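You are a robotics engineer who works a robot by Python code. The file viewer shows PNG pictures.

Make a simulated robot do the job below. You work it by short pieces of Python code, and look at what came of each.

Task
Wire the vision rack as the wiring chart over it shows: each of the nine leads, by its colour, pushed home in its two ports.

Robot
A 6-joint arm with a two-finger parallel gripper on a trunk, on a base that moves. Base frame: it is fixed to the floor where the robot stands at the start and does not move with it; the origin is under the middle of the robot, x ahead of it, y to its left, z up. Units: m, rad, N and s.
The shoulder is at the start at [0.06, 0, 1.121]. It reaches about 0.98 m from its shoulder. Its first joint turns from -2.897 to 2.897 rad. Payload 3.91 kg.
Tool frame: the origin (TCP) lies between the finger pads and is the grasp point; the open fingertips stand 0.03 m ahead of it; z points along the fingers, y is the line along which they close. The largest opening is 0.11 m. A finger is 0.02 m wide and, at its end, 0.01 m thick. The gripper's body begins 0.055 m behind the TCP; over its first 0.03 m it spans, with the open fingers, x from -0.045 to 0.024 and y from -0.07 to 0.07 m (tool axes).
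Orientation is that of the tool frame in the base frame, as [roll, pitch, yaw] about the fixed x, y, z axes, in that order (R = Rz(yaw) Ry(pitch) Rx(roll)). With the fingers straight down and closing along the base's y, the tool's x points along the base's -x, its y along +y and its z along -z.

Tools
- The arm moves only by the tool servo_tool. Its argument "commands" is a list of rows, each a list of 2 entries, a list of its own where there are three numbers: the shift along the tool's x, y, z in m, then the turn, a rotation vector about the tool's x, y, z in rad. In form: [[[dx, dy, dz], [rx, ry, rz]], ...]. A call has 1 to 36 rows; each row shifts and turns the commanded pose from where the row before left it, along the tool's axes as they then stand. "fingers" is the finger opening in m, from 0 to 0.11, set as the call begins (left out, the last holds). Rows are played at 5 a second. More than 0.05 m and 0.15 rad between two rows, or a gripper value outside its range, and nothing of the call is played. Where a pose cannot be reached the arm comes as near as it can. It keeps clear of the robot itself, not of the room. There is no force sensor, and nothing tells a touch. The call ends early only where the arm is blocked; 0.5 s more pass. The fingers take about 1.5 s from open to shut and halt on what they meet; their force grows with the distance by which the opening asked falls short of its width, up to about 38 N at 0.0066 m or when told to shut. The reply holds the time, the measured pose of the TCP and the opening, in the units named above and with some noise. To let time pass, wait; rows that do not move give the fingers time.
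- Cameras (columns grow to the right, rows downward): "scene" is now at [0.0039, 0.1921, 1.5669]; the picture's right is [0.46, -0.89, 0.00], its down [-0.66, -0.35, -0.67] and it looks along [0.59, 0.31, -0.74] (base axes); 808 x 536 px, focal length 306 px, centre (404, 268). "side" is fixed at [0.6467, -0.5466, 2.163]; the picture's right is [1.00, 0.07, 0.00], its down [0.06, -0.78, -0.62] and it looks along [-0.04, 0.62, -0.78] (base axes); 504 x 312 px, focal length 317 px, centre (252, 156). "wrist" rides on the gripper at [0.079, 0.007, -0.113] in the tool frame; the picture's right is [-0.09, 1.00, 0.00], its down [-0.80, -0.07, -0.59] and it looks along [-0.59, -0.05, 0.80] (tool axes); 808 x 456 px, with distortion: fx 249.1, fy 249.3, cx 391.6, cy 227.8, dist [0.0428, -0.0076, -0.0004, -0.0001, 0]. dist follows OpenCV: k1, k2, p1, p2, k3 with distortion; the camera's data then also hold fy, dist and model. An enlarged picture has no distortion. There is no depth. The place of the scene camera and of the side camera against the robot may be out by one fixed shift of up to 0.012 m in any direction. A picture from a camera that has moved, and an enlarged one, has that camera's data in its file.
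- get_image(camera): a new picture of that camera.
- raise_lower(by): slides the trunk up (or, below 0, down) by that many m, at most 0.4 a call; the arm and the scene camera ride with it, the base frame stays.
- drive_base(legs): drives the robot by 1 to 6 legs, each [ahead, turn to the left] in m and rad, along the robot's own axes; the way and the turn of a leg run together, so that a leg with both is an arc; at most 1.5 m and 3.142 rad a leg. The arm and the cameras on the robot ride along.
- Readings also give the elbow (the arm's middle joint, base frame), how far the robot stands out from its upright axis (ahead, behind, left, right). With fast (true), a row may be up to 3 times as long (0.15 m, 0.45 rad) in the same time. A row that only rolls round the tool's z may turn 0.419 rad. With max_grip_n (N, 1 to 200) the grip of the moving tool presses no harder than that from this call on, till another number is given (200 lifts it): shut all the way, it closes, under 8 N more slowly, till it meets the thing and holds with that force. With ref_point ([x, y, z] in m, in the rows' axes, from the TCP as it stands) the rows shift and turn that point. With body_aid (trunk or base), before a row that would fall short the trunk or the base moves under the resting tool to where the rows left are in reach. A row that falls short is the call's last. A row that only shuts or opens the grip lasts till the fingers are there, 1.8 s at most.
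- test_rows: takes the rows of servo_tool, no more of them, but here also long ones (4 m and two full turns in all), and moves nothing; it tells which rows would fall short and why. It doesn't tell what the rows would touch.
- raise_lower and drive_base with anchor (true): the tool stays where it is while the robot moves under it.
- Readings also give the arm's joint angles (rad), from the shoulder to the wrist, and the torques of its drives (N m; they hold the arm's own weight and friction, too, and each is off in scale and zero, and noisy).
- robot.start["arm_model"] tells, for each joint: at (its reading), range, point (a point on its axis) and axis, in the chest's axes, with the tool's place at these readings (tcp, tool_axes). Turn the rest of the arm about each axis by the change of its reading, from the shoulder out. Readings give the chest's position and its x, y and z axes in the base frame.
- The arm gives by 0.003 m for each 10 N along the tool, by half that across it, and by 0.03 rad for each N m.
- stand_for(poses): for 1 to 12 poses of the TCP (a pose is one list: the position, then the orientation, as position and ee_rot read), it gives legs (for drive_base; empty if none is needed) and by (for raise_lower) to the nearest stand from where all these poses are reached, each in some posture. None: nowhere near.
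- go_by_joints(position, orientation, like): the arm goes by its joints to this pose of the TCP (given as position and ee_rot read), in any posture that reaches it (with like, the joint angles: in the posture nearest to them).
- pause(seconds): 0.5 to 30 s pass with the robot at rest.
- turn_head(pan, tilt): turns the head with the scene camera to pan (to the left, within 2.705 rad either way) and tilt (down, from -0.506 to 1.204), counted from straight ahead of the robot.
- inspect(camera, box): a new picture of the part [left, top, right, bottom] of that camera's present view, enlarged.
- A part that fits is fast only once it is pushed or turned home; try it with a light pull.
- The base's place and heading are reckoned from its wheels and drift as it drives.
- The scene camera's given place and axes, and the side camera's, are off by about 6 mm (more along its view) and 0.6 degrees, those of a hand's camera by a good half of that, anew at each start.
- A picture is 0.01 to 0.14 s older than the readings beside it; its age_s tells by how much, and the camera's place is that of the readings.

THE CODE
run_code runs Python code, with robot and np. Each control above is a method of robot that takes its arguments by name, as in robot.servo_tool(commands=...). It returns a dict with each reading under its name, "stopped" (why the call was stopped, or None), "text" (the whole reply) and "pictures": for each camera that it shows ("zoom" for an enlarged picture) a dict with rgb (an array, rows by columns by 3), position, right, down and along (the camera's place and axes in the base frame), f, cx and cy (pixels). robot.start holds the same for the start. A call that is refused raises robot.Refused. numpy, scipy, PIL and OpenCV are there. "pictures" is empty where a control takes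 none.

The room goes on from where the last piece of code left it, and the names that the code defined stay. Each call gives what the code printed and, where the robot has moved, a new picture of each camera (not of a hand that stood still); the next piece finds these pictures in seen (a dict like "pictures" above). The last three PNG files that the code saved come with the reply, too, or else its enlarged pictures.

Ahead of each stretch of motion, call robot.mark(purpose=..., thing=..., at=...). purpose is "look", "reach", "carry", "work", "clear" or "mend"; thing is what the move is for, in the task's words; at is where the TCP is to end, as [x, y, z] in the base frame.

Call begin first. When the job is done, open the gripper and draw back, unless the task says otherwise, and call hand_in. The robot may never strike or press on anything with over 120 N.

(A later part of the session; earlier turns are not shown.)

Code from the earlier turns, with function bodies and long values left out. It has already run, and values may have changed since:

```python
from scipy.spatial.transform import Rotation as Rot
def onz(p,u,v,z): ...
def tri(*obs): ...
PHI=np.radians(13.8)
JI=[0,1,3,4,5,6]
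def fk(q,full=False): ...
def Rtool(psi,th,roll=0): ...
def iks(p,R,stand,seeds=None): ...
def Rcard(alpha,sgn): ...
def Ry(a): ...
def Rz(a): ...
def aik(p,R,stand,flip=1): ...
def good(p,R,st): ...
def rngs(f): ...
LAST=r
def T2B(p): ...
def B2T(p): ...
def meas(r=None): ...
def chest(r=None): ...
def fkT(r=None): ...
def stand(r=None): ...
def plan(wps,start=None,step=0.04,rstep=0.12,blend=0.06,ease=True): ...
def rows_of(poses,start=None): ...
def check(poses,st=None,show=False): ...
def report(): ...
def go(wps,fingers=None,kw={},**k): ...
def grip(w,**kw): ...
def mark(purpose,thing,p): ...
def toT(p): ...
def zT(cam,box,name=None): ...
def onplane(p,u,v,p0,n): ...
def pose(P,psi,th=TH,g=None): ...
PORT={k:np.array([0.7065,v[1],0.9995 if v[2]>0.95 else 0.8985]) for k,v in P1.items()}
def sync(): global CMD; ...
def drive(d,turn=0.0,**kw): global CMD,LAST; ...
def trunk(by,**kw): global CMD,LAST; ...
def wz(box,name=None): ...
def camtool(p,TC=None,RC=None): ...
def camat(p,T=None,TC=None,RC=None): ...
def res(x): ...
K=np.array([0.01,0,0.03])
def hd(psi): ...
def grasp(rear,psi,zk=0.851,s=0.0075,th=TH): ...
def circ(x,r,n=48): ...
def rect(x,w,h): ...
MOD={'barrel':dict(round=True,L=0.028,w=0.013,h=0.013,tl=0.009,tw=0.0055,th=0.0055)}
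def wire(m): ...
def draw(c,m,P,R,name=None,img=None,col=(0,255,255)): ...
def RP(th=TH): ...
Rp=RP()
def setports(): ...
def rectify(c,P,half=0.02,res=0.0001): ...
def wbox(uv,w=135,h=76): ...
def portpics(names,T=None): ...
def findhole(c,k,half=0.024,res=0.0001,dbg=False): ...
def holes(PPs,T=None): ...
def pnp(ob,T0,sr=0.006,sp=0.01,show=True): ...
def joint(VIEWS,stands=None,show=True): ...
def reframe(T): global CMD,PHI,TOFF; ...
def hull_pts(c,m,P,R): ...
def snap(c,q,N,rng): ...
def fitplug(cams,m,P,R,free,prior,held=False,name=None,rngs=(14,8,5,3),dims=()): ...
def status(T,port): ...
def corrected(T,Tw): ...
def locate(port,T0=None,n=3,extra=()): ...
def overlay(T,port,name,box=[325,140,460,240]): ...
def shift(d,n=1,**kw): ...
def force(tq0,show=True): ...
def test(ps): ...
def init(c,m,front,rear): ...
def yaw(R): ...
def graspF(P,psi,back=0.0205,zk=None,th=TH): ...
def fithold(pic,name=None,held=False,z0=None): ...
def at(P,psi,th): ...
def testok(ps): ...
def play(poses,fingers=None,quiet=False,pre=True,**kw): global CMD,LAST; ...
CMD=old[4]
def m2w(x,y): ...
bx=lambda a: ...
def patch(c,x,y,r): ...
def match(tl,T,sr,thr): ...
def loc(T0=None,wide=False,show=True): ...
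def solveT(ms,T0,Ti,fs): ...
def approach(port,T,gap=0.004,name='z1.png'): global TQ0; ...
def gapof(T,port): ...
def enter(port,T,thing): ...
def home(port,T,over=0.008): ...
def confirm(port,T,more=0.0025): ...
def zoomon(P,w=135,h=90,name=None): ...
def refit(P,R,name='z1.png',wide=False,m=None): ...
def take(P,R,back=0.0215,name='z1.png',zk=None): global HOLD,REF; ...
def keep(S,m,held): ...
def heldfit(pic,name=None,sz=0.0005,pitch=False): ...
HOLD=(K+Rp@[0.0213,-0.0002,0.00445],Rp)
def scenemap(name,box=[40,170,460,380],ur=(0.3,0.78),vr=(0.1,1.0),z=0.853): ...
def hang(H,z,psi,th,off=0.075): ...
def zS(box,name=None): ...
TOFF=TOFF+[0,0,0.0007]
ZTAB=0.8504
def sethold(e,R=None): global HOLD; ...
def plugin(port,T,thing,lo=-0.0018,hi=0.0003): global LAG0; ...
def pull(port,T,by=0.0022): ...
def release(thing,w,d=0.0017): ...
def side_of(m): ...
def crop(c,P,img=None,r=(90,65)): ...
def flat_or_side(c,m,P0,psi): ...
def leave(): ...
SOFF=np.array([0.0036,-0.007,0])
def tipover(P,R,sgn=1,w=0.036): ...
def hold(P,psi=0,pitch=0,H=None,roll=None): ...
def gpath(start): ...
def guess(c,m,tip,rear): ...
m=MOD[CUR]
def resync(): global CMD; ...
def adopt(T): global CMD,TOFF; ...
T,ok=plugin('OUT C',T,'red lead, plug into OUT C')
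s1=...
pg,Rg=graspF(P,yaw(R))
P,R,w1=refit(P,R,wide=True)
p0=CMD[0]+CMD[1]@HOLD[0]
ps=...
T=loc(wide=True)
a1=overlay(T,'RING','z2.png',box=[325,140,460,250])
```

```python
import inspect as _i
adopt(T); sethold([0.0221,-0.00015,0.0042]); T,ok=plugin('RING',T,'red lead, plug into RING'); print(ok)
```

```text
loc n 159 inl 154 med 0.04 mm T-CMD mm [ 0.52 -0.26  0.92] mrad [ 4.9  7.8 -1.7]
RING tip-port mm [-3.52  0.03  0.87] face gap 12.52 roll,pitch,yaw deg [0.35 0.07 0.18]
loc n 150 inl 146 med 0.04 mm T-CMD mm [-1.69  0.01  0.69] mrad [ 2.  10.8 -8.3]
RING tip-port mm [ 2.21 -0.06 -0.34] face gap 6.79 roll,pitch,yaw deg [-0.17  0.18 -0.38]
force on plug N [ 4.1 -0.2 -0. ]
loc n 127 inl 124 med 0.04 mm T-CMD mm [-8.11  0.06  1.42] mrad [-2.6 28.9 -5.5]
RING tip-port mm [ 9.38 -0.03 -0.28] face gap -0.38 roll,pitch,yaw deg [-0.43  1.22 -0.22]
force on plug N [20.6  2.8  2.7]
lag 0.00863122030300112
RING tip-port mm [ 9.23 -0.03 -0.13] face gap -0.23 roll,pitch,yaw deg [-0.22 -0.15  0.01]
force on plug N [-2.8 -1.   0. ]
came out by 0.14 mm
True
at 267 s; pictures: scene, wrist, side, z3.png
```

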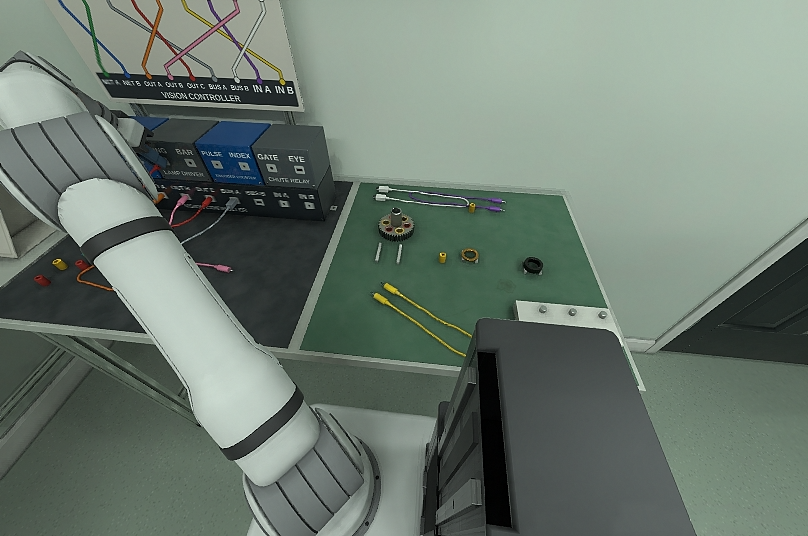

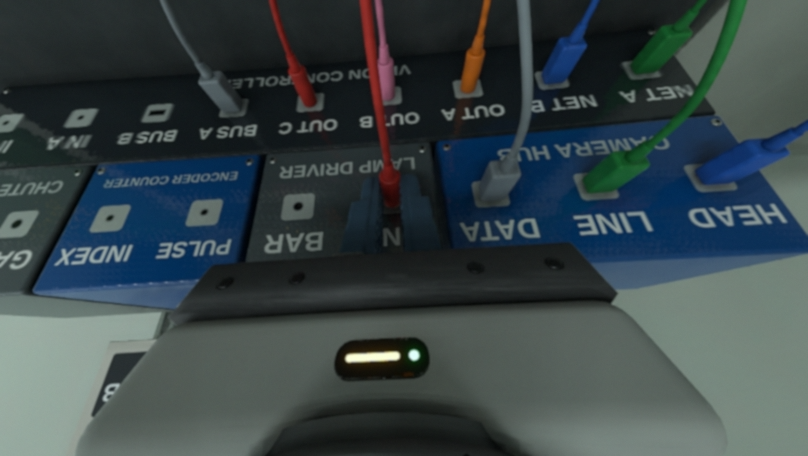

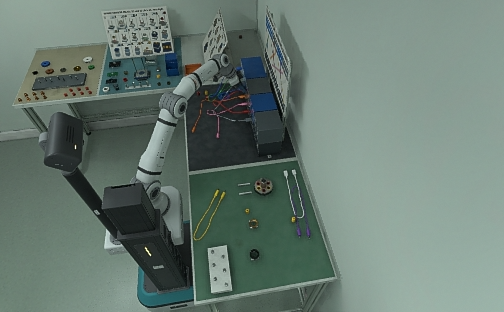

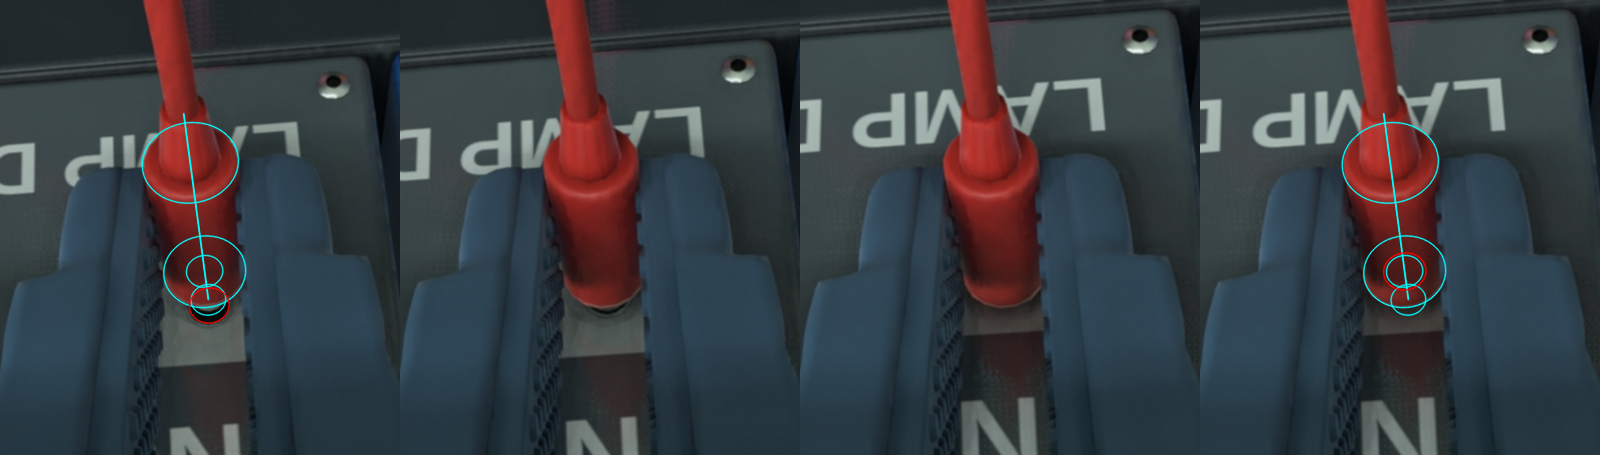

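```python
release('red lead, plug in RING',0.024)
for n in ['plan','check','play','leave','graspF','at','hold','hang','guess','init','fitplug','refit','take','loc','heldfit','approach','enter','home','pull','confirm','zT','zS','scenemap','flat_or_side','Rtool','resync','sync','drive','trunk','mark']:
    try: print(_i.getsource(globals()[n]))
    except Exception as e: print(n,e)
print(MOD,SOFF,K,Rp,HOLD)
```

```text
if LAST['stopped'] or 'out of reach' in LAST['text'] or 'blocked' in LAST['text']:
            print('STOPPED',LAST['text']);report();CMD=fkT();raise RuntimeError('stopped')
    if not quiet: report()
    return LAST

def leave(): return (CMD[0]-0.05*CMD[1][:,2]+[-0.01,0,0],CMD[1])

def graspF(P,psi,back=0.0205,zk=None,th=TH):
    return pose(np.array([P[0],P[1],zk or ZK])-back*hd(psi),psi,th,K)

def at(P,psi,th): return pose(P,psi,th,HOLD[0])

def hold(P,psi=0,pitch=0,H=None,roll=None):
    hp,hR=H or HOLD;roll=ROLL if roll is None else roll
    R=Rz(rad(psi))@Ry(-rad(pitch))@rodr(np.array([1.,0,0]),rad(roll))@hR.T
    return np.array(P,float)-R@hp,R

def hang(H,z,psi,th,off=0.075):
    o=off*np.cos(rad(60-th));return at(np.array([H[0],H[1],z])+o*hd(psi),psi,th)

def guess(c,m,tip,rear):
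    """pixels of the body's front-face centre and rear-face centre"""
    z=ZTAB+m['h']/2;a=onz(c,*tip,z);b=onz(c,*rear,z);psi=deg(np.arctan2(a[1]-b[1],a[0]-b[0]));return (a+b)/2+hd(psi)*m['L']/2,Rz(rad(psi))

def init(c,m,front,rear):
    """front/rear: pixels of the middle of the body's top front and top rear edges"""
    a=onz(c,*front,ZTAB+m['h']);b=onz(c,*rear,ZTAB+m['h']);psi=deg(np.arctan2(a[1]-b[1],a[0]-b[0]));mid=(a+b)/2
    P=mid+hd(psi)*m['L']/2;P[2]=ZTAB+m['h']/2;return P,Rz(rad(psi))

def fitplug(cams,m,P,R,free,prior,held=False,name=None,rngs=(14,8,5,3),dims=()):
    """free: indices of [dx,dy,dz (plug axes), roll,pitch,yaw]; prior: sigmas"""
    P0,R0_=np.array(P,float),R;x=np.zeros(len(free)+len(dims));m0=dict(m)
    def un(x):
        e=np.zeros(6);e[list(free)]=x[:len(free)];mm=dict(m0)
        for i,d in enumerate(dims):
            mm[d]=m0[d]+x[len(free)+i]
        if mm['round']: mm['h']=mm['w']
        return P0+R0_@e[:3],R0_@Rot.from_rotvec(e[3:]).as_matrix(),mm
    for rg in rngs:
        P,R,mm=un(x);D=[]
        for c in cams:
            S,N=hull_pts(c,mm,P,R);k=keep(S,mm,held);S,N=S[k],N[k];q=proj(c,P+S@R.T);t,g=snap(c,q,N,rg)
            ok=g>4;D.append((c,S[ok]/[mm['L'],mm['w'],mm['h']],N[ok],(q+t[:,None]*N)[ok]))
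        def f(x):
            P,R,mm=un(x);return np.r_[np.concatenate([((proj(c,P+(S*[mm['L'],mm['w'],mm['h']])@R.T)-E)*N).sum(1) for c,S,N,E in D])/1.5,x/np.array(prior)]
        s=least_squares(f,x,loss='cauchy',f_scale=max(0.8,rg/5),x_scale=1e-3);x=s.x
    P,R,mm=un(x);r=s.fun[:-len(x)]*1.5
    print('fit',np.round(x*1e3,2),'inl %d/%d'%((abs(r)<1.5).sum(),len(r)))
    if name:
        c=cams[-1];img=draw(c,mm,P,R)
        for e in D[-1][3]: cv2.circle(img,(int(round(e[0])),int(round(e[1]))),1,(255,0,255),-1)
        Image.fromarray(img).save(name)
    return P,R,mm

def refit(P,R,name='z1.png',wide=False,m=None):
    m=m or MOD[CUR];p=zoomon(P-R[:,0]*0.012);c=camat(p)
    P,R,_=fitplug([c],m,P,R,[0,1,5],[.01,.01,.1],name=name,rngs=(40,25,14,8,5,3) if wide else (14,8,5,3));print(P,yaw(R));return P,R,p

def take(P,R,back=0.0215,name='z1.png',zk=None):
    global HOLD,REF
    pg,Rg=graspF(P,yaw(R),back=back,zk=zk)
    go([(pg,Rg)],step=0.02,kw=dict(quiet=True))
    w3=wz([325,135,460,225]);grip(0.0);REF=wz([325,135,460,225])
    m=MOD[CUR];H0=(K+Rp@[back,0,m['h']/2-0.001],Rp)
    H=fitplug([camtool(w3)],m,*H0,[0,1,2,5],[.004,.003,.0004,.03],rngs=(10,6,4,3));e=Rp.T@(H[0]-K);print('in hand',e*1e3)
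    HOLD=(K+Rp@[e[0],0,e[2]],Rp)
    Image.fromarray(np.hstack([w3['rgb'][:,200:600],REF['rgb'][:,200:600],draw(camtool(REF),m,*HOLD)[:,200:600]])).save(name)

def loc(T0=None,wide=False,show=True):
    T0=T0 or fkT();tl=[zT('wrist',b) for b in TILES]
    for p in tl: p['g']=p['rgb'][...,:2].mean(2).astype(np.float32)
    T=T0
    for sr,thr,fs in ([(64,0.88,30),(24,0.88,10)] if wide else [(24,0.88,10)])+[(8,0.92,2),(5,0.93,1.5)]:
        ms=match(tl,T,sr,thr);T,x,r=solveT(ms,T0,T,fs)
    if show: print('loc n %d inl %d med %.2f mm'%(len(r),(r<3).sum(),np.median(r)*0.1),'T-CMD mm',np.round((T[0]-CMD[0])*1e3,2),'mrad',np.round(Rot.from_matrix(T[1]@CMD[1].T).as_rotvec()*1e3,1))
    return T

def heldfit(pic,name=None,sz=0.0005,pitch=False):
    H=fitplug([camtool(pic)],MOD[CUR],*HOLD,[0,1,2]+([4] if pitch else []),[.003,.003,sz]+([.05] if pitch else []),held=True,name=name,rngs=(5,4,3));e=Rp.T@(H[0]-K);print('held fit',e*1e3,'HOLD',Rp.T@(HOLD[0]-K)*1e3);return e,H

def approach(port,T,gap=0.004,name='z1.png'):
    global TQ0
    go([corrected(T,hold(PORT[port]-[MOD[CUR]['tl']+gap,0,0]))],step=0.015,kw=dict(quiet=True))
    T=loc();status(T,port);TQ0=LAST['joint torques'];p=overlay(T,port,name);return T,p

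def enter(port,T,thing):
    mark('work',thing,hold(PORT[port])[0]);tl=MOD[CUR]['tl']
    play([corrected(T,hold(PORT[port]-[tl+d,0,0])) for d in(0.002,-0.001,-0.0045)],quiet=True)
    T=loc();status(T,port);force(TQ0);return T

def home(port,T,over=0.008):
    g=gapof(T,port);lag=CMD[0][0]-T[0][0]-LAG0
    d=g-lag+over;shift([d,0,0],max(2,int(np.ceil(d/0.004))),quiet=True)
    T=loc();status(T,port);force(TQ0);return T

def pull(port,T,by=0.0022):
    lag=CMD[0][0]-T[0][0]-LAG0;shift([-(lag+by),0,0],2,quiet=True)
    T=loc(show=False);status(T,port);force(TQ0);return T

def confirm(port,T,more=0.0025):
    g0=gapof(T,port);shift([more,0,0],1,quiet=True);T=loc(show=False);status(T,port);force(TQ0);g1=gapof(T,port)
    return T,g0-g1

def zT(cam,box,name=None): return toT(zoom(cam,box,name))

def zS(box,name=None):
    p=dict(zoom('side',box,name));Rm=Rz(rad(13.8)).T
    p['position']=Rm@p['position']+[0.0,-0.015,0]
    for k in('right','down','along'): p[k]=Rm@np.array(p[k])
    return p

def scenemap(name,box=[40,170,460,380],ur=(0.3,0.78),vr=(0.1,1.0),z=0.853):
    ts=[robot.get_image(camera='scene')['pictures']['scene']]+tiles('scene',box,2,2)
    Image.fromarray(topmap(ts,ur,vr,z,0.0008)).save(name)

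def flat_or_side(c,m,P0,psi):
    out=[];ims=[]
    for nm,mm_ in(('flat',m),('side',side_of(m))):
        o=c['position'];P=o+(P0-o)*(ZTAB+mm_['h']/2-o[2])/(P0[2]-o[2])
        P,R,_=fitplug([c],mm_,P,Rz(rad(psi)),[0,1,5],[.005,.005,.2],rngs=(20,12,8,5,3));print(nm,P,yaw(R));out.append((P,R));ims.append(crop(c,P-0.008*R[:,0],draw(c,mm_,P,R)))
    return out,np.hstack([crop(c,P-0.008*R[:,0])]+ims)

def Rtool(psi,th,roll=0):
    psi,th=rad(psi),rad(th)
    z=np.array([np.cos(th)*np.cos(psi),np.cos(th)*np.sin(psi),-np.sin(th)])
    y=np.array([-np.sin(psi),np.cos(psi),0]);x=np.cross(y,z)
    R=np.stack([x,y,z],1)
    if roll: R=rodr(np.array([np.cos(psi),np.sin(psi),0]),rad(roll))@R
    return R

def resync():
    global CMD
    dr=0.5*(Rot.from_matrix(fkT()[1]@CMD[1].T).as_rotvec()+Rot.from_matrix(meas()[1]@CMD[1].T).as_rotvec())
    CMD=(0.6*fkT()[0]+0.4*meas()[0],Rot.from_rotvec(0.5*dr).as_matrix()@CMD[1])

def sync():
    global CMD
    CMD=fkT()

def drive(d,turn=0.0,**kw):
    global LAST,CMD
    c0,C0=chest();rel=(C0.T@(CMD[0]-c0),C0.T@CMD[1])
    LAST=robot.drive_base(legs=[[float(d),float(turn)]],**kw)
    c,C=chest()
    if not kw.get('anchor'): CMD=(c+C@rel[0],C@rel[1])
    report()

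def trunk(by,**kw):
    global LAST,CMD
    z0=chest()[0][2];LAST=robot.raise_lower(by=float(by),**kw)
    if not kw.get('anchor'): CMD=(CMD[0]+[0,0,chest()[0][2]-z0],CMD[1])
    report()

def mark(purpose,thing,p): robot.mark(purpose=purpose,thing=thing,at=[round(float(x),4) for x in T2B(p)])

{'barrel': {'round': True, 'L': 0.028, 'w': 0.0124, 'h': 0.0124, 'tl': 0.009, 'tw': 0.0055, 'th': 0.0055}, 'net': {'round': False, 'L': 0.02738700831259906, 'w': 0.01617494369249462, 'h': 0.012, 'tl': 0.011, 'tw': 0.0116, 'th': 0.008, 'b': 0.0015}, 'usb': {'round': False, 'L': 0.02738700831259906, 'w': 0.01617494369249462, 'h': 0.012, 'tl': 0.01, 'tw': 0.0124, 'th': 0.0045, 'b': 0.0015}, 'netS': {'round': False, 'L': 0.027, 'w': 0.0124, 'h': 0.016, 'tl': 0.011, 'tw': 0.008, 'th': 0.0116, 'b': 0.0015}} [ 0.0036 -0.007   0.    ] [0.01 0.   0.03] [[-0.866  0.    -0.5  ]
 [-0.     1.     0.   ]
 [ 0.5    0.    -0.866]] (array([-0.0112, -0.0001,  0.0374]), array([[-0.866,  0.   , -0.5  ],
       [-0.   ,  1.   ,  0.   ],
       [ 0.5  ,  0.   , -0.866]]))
at 268 s; pictures: scene, wrist, side
```

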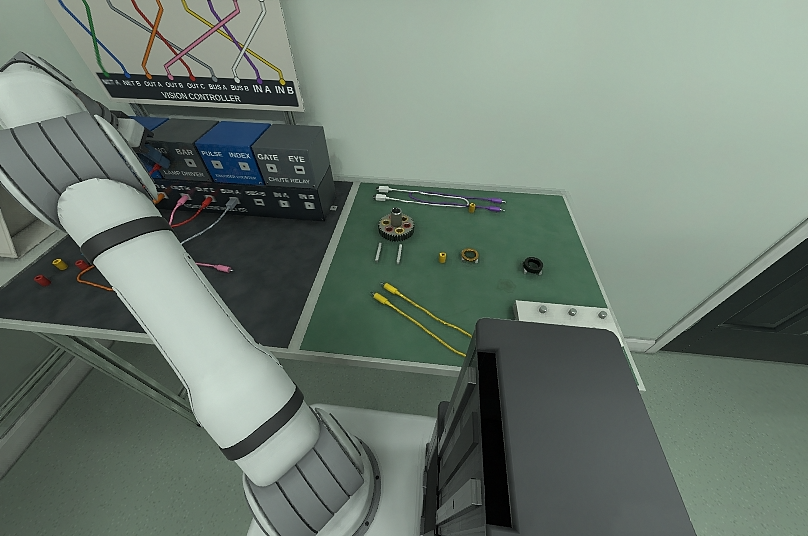

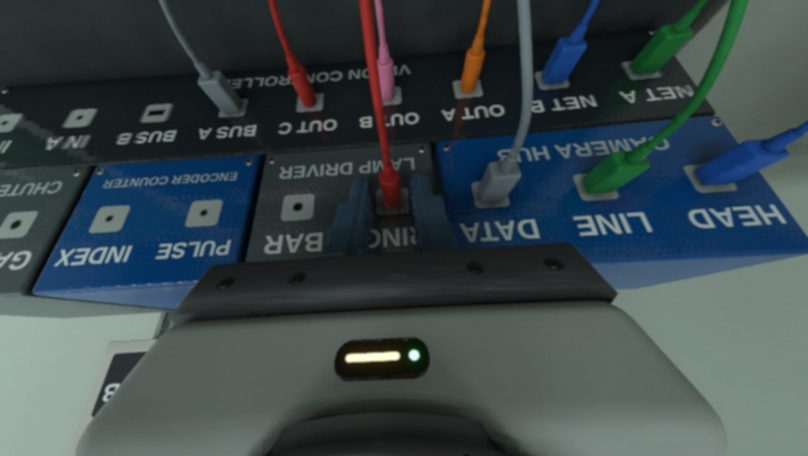

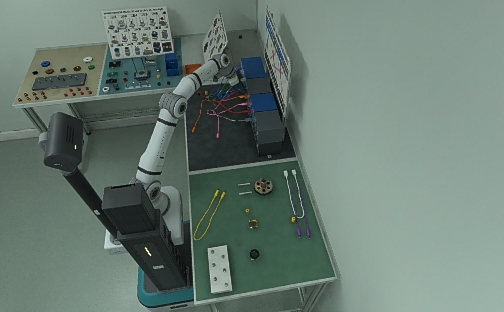

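```python
cA=zT('scene',[430,175,520,235],'z1.png')
cB=zT('scene',[365,172,455,232],'z2.png')
cS=zS([270,160,330,245],'z3.png')
```

```text
at 268 s; pictures: z1.png, z2.png, z3.png
```

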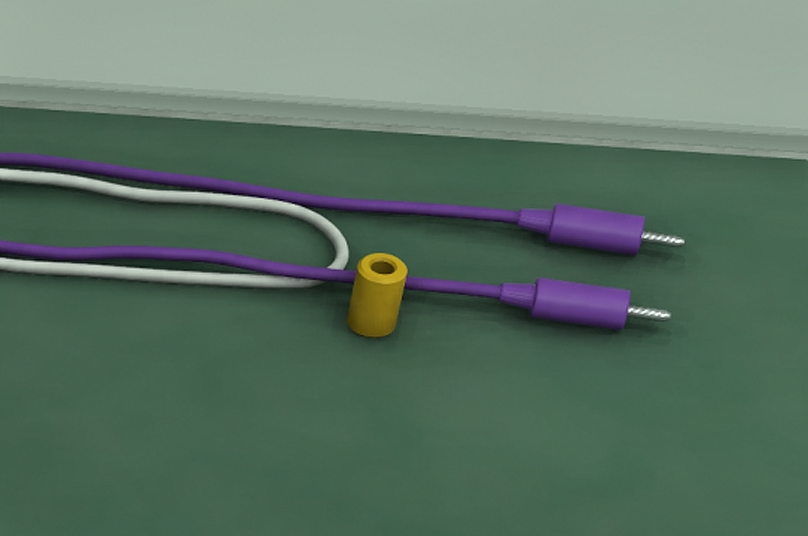

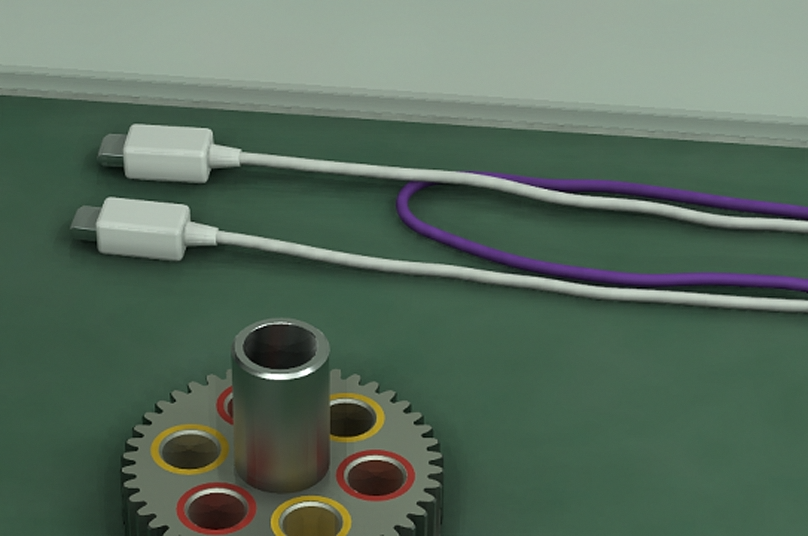

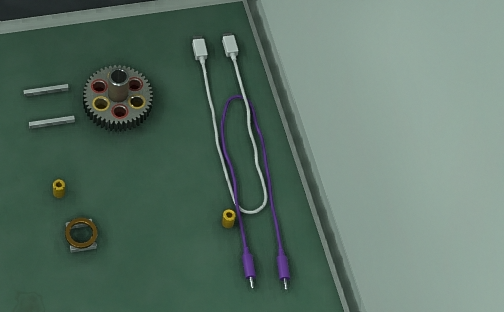

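```python
m=dict(MOD['barrel']);m.update(tl=0.014,tw=0.004,th=0.004);MOD['jack']=m;CUR='jack'
cA=zT('scene',[478,195,518,222],'z1.png')
cS=zS([293,222,318,238],'z2.png')
cC=zS([255,60,325,160],'z3.png')
print(cA['rgb'].shape,cS['rgb'].shape,cC['rgb'].shape)
```

```text
(536, 808, 3) (312, 504, 3) (312, 504, 3)
at 268 s; pictures: z1.png, z2.png, z3.png
```

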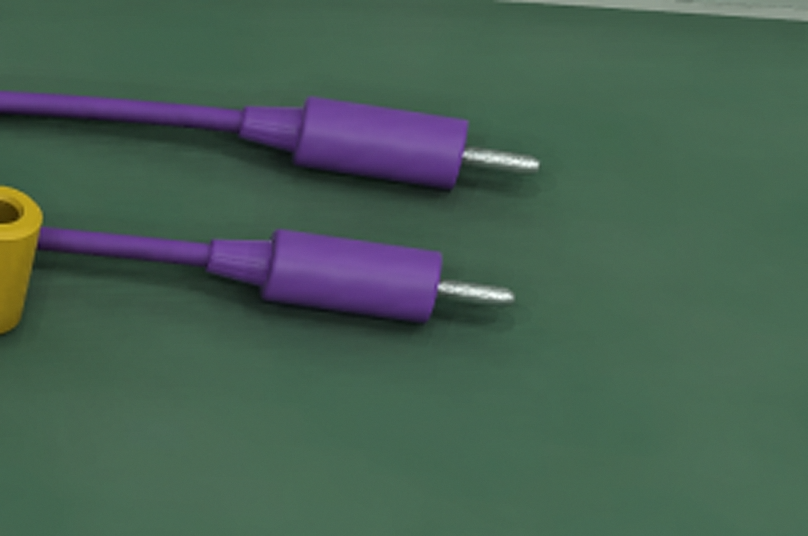

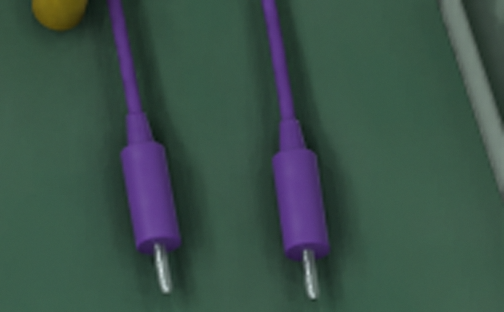

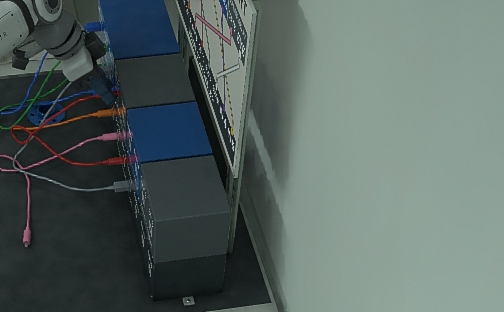

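```python
P0,R0=guess(cA,m,(432,287),(272,267))
P,R,mm=fitplug([cA],m,P0,R0,[0,1,5],[.005,.005,.2,.002,.002],dims=('L','w'),name='z1.png');print(P,yaw(R),mm)
tip=onz(cA,515,297,P[2]);print('tl',(tip-P)@R[:,0])
PP,RP=P,R
a=onz(cS,158,244,P[2]);b=onz(cS,167,293,P[2]);print(a,b,np.linalg.norm(a-b))
P2,R2,_=fitplug([cA],m,*guess(cA,m,(457,154),(301,133)),[0,1,5],[.005,.005,.2]);print(P2,yaw(R2),(onz(cA,540,165,P2[2])-P2)@R2[:,0])
s=toT(robot.get_image(camera='scene')['pictures']['scene'])
print('bush',onz(s,471.5,211,ZTAB))
try: print(tri([(s,304,112),(cC,235,180)]))
except Exception as e: print(e)
```

```text
fit [ -0.13  -0.01 -32.74  -0.92  -0.31] inl 118/120
[ 0.8016 -0.1339  0.8566] -96.92459399884821 {'round': True, 'L': np.float64(0.027079123643972122), 'w': np.float64(0.012090890055478181), 'h': np.float64(0.012090890055478181), 'tl': 0.014, 'tw': 0.004, 'th': 0.004}
tl 0.01354528210096263
[ 0.8034 -0.1521  0.8566] [ 0.8021 -0.1663  0.8566] 0.014272968730412757
fit [  0.09  -0.06 -35.46] inl 119/121
[ 0.8408 -0.1418  0.8566] -98.41547715185347 0.013790644806432483
bush [ 0.7947 -0.0576  0.8504]
not enough values to unpack (expected 3, got 2)
at 268 s; pictures: z1.png
```

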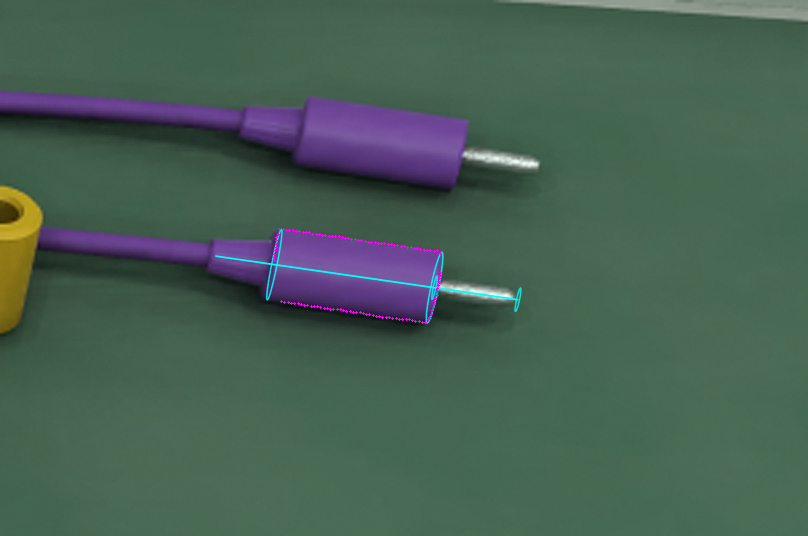

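```python
m.update(tw=0.0035,th=0.0035)
print(tri((s,304,112),(cC,235,180)))
print(tri((s,471.5,211),(toT(robot.get_image(camera='scene')['pictures']['scene']),471.5,211)) if 0 else '')
P=PP+SOFF;R=RP;psi=yaw(R)
pg,Rg=graspF(P,psi,back=0.021)
hov=(pg-0.05*Rg[:,2],Rg)
print(CMD[0],hov[0])
L0=leave()
wps=[L0,(np.array([0.60,0.60,1.12]),Rtool(-10,60)),(np.array([0.66,0.22,1.12]),Rtool(-50,60)),(hov[0]+[-0.02,0.04,0.06],Rtool(psi+8,60)),hov]
ps=plan(wps);Q=check(ps);print(testok(ps));print(np.round(Q[::3][:,JI],2))
lift=[at(P+[0.004,0.008,0.05],psi,60),hang((0.82,-0.01),1.02,-90,52),hang((0.825,0.06),1.16,-62,38),hang((0.82,0.13),1.30,-32,24),hang((0.785,0.19),1.45,-10,14)]
pl=plan(lift,start=(pg,Rg));Q=check(pl);print(np.round(Q[::2][:,JI],2))
for p,Rr in pl[::2]: print(p,'wrist',p-0.205*Rr[:,2],'tip',p+Rr@(HOLD[0]+0.014*Rp[:,0]))
```

```text
(array([0.8422, 0.3765, 1.0682]), [0.0078, 0.0078])

[0.678  0.6839 1.0259] [ 0.8115 -0.089   0.9256]
n 26 dmax 0.716 qmin [ 0.65  0.13  0.97 -0.55  1.16  1.01] qmax [ 1.8   0.84  1.62 -0.45  1.27  1.62] dq [0.08 0.09 0.1  0.01 0.04 0.06] 
True
[[ 0.68  0.69  0.97 -0.45  1.16  1.01]
 [ 0.65  0.48  1.16 -0.47  1.25  1.12]
 [ 0.76  0.3   1.39 -0.5   1.26  1.24]
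 [ 0.94  0.18  1.54 -0.51  1.24  1.29]
 [ 1.16  0.13  1.61 -0.51  1.23  1.3 ]
 [ 1.38  0.18  1.6  -0.52  1.19  1.32]
 [ 1.56  0.35  1.5  -0.54  1.17  1.42]
 [ 1.71  0.57  1.27 -0.54  1.21  1.5 ]
 [ 1.8   0.81  1.04 -0.55  1.27  1.6 ]]
n 20 dmax 0.726 qmin [ 1.46  0.24  0.91 -0.86  0.73  0.4 ] qmax [ 1.84  0.87  1.08 -0.42  1.39  1.62] dq [0.04 0.05 0.05 0.11 0.07 0.13] 
[[ 1.84  0.87  1.03 -0.56  1.22  1.62]
 [ 1.8   0.82  0.96 -0.58  1.32  1.57]
 [ 1.73  0.75  0.92 -0.66  1.39  1.51]
 [ 1.66  0.67  0.95 -0.74  1.34  1.41]
 [ 1.59  0.58  0.98 -0.81  1.25  1.29]
 [ 1.54  0.49  1.03 -0.85  1.13  1.18]
 [ 1.51  0.4   1.08 -0.86  0.98  1.06]
 [ 1.48  0.32  1.08 -0.8   0.85  0.89]
 [ 1.47  0.26  1.03 -0.65  0.76  0.67]
 [ 1.46  0.24  0.93 -0.47  0.73  0.44]]
[ 0.8098 -0.1111  0.8976] wrist [ 0.8221 -0.0093  1.0752] tip [ 0.8045 -0.1532  0.8708]
[ 0.8148 -0.0901  0.9639] wrist [0.824  0.0189 1.1373] tip [ 0.8109 -0.1333  0.9388]
[ 0.8201 -0.0561  1.0327] wrist [0.8185 0.0687 1.1953] tip [ 0.8203 -0.1016  1.0116]
[ 0.828  -0.0208  1.0926] wrist [0.7999 0.117  1.2417] tip [ 0.8368 -0.0674  1.0763]
[0.8365 0.015  1.1491] wrist [0.7751 0.1579 1.2826] tip [ 0.8553 -0.0301  1.1379]
[0.8401 0.0507 1.2038] wrist [0.7429 0.1881 1.321 ] tip [0.8685 0.0098 1.1976]
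[0.8394 0.0864 1.2571] wrist [0.7073 0.2074 1.3568] tip [0.876  0.0521 1.2559]
[0.834  0.1214 1.314 ] wrist [0.6731 0.2182 1.3962] tip [0.8768 0.0954 1.3176]
[0.8173 0.1549 1.38  ] wrist [0.6353 0.2222 1.4459] tip [0.8637 0.1373 1.3878]
[0.8011 0.1824 1.4368] wrist [0.6071 0.2226 1.4891] tip [0.849  0.1722 1.448 ]
at 268 s; pictures: scene, wrist, side
```

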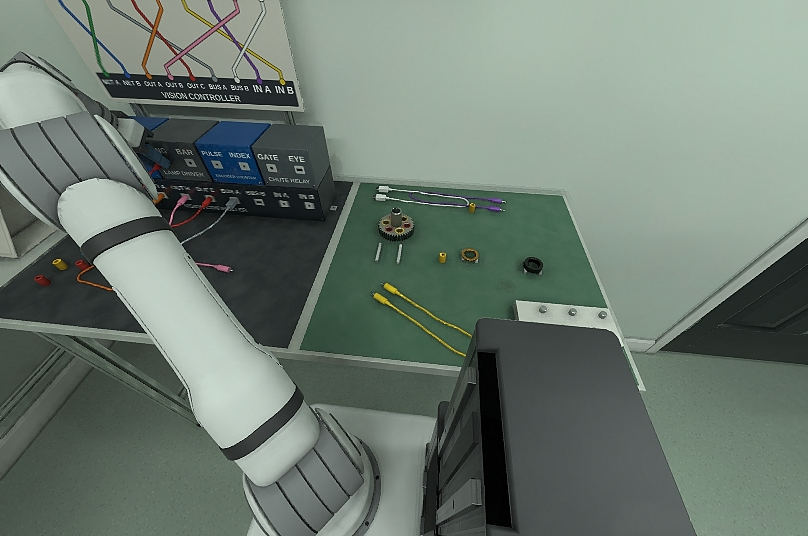

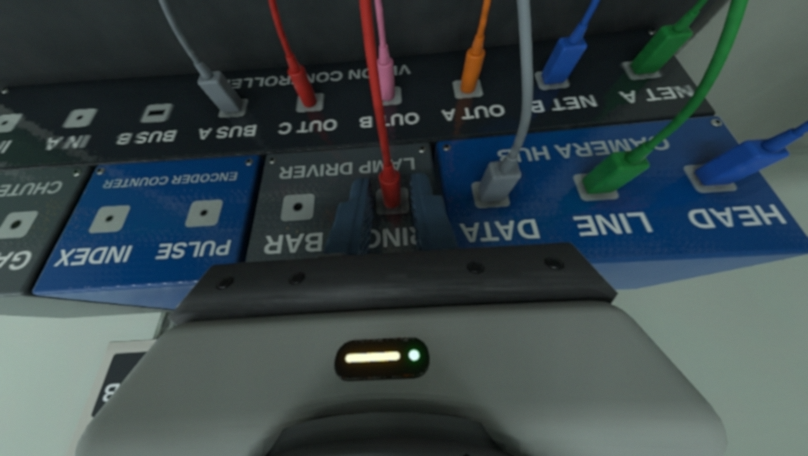

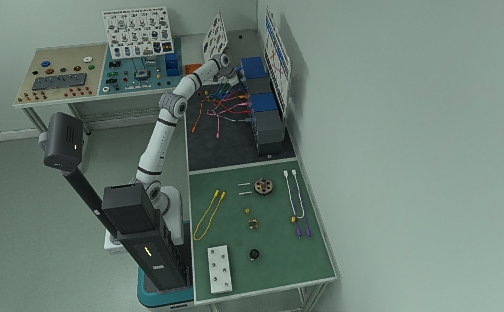

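```python
mark('reach','purple lead, first plug',pg)
play(ps,0.023);resync()
P,R,p=refit(P,R,wide=True)
w=wz([250,60,560,290],'z2.png')
```

```text
t 273.2 cmd [ 0.8115 -0.089   0.9256] meas-cmd mm [ 0.4  1.3 -2.8] fk-cmd [ 0.   1.4 -3. ] rot mrad [7.1 4.1 6. ] w 0.0232 
  q [1.803, 0.841, 0.0, 1.014, -0.541, 1.271, 1.613] tq [0.67, -25.88, -1.35, -9.32, -0.83, -0.26, 0.22] stand [ 0.1534  0.112  89.9848  0.9294] stopped None
fit [  -5.01   -4.52 -247.69] inl 34/38
[ 0.8013 -0.1354  0.8566] -111.11645745626011
at 273 s; pictures: scene, wrist, side, z1.png, z2.png
```

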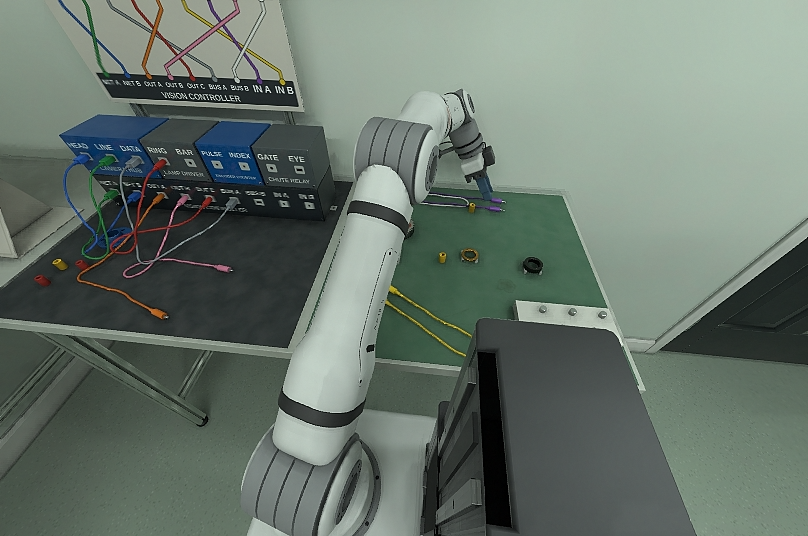

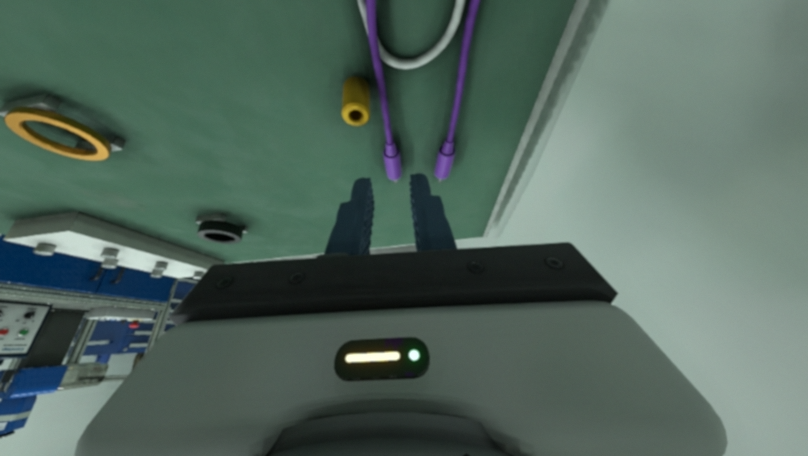

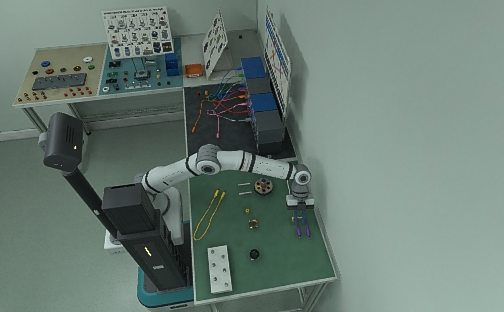

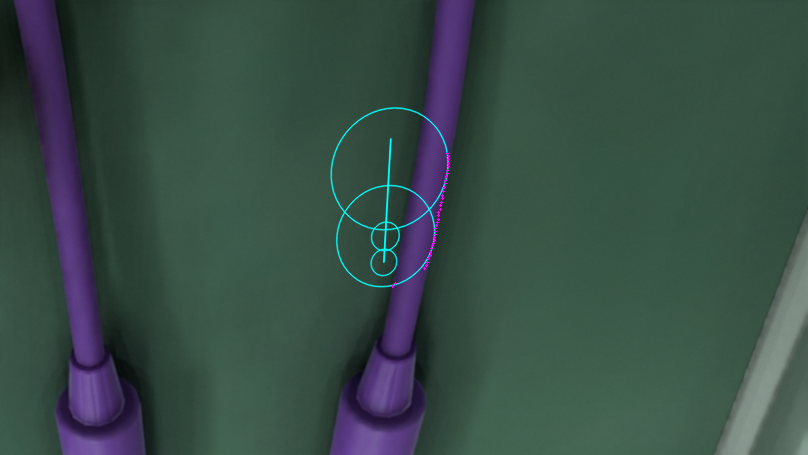

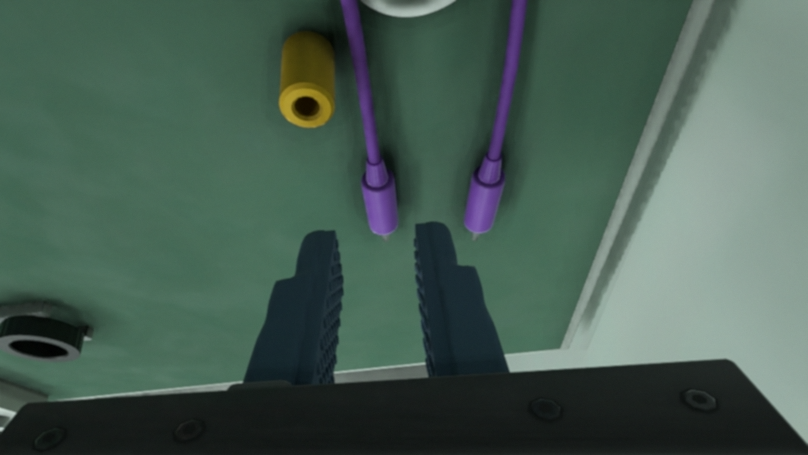

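```python
import types
fs={k:v for k,v in globals().items() if isinstance(v,types.FunctionType)}
def names(c):
    o=set(c.co_names)
    for k in c.co_consts:
        if isinstance(k,types.CodeType): o|=names(k)
    return o
for v in ['P0','R0','m','mm','s','a','b','L0','P2','R2','tip','PP','RP','cA','cB','cS','cC','w','p','psi','pg','Rg','hov','wps','ps','Q','lift','pl','Rr','n','f','P','R','T','ok']:
    u=[k for k,f in fs.items() if v in names(f.__code__)]
    if u: print(v,u)
```

```text
R0 ['fk']
R ['gpath']
T ['T2B', 'ik', 'iks', 'aik', 'meas', 'chest', 'plan', 'rows_of', 'report', 'toT', 'drive', 'draw', 'hold', 'joint', 'reframe', 'hull_pts', 'fitplug', 'corrected', 'fithold', 'solveT', 'loc', 'take', 'heldfit', 'zS', 'adopt', 'resync']
at 273 s; pictures: none, as the robot has not moved
```

```python
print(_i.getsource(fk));am=robot.start['arm_model'];print(type(am), am.keys() if hasattr(am,'keys') else '')
print(am['tool_axes'])
import dis
allg=set()
for k,f_ in fs.items():
    def gl(c):
        o={i.argval for i in dis.get_instructions(c) if i.opname=='LOAD_GLOBAL'}
        for kk in c.co_consts:
            if isinstance(kk,types.CodeType): o|=gl(kk)
        return o
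    if f_.__globals__ is globals(): allg|=gl(f_.__code__)
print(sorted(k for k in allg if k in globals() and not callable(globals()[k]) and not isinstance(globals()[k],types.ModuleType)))
```

```text
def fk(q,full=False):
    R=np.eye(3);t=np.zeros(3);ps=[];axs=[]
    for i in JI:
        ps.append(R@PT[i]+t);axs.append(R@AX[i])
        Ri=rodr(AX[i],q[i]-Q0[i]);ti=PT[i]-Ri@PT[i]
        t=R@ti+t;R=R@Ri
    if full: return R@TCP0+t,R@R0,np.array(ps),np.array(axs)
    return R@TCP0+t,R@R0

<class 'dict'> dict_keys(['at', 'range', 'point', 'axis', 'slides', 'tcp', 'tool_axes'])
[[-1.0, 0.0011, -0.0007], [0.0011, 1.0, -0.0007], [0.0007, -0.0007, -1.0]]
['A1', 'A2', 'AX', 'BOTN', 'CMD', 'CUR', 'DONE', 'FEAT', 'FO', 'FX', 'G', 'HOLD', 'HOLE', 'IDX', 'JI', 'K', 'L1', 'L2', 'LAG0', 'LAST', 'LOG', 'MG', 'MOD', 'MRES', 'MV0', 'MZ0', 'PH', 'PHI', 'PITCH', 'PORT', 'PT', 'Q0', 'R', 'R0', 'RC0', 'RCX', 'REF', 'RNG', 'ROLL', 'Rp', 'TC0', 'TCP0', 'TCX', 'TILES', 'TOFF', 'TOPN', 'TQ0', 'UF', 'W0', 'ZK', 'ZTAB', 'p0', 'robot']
at 273 s; pictures: none, as the robot has not moved
```

```python
R0=Rot.from_matrix(np.array(am['tool_axes']).T).as_matrix()
CMD=ps[-1];report();resync();report()
P,R,p=refit(PP+SOFF,RP,wide=True)
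```

```text
t 273.2 cmd [ 0.8115 -0.089   0.9256] meas-cmd mm [ 0.4  1.3 -2.8] fk-cmd [ 0.   1.4 -3. ] rot mrad [7.1 4.1 6. ] w 0.0232 
  q [1.803, 0.841, 0.0, 1.014, -0.541, 1.271, 1.613] tq [0.67, -25.88, -1.35, -9.32, -0.83, -0.26, 0.22] stand [ 0.1534  0.112  89.9848  0.9294] stopped None
t 273.2 cmd [ 0.8117 -0.0876  0.9227] meas-cmd mm [ 0.2 -0.1  0.1] fk-cmd [-0.1  0.1 -0.1] rot mrad [3.7 2.3 3.4] w 0.0232 
  q [1.803, 0.841, 0.0, 1.014, -0.541, 1.271, 1.613] tq [0.67, -25.88, -1.35, -9.32, -0.83, -0.26, 0.22] stand [ 0.1534  0.112  89.9848  0.9294] stopped None
fit [-0.16  1.44 27.07] inl 110/110
[ 0.8066 -0.1409  0.8566] -95.37361169028556
at 273 s; pictures: z1.png
```

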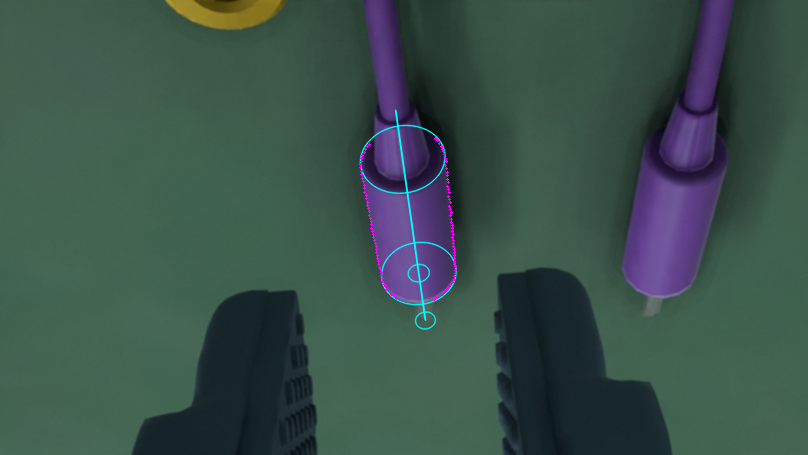

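```python
take(P,R,back=0.021);report()
```

```text
t 275.1 cmd [ 0.8092 -0.1137  0.8823] meas-cmd mm [-1.  -0.8  1. ] fk-cmd [-0.2 -0.6 -0.1] rot mrad [ 0.2 -4.   1. ] w 0.0106 
  q [1.841, 0.873, 0.0, 1.065, -0.564, 1.166, 1.613] tq [0.16, -25.97, -1.04, -9.02, -0.76, -0.22, 0.21] stand [ 0.1537  0.1119 89.9848  0.9293] stopped None
fit [ 0.09 -0.15 -0.32  3.19] inl 108/108
in hand [21.0893 -0.1474  4.8778]
t 275.1 cmd [ 0.8092 -0.1137  0.8823] meas-cmd mm [-1.  -0.8  1. ] fk-cmd [-0.2 -0.6 -0.1] rot mrad [ 0.2 -4.   1. ] w 0.0106 
  q [1.841, 0.873, 0.0, 1.065, -0.564, 1.166, 1.613] tq [0.16, -25.97, -1.04, -9.02, -0.76, -0.22, 0.21] stand [ 0.1537  0.1119 89.9848  0.9293] stopped None
at 275 s; pictures: scene, wrist, side, z1.png
```

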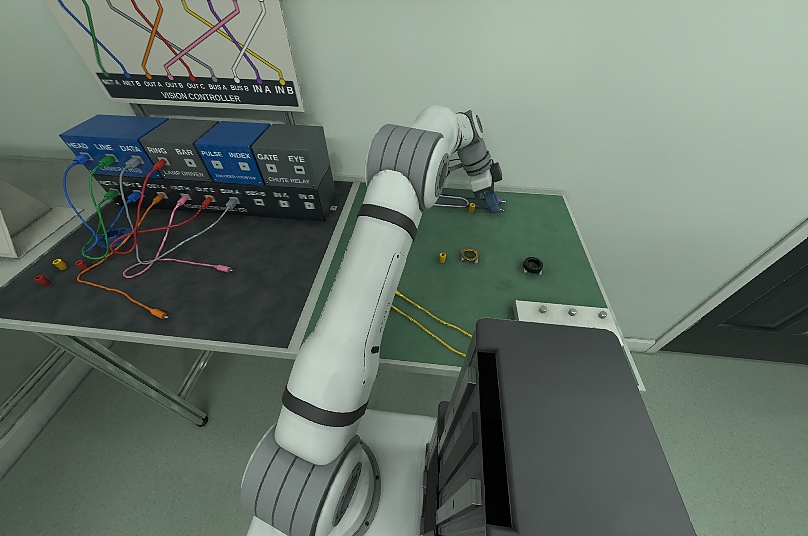

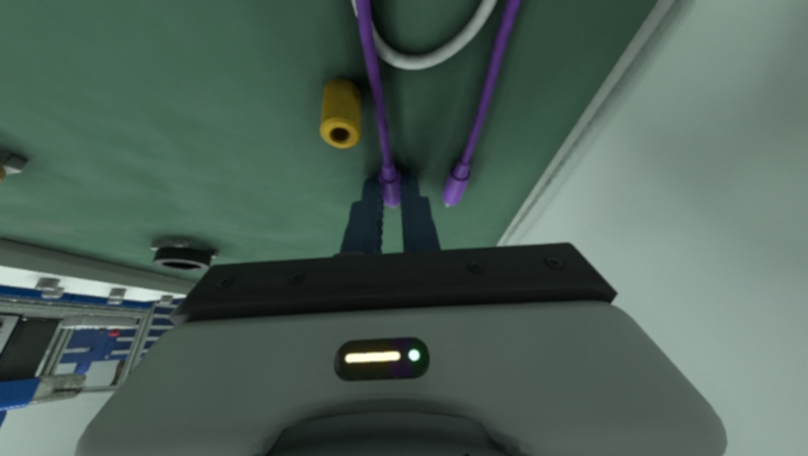

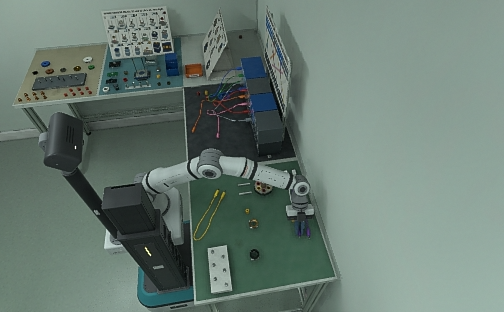

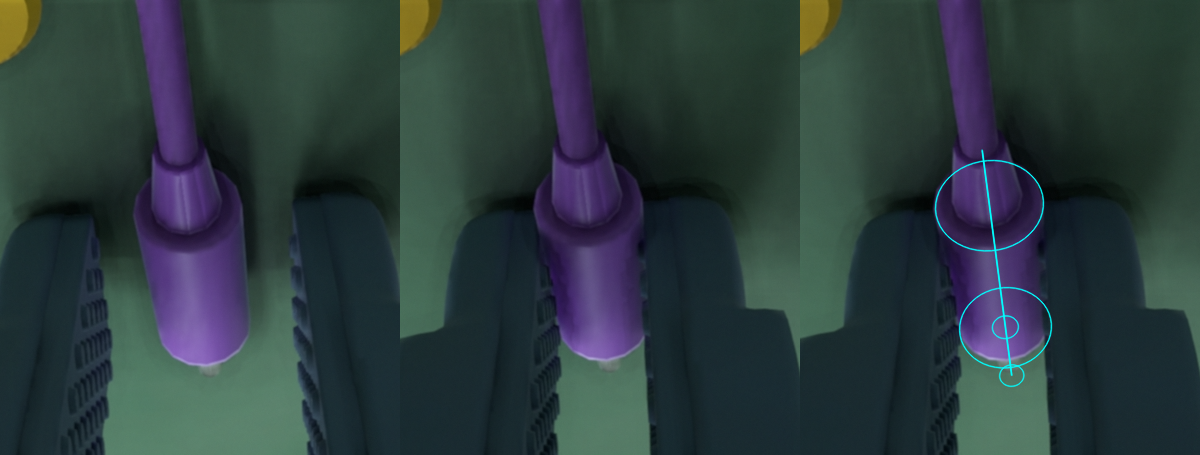

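```python
psi=yaw(R)
mark('carry','purple lead, plug to IN A',hold(PORT['IN A']-[0.018,0,0])[0])
lift=[at(P+[0.005,0.006,0.05],psi,60),hang((0.822,-0.01),1.02,-90,52),hang((0.825,0.06),1.16,-62,38),hang((0.82,0.12),1.27,-38,27)]
go(lift,step=0.03)
zS([255,150,335,245],'z1.png');zT('scene',[360,130,530,245],'z2.png');
```

```text
t 279.2 cmd [0.8402 0.1042 1.277 ] meas-cmd mm [ 0.9 -0.5  0.3] fk-cmd [ 0.1 -0.1  0.8] rot mrad [-1.8 -4.2 -3.3] w 0.0106 
  q [1.487, 0.375, 0.0, 1.075, -0.86, 0.934, 1.002] tq [-0.24, -18.45, -1.26, -10.04, -0.81, -0.73, 0.2] stand [ 0.1537  0.112  89.9848  0.9293] stopped None
at 279 s; pictures: scene, wrist, side, z1.png, z2.png
```

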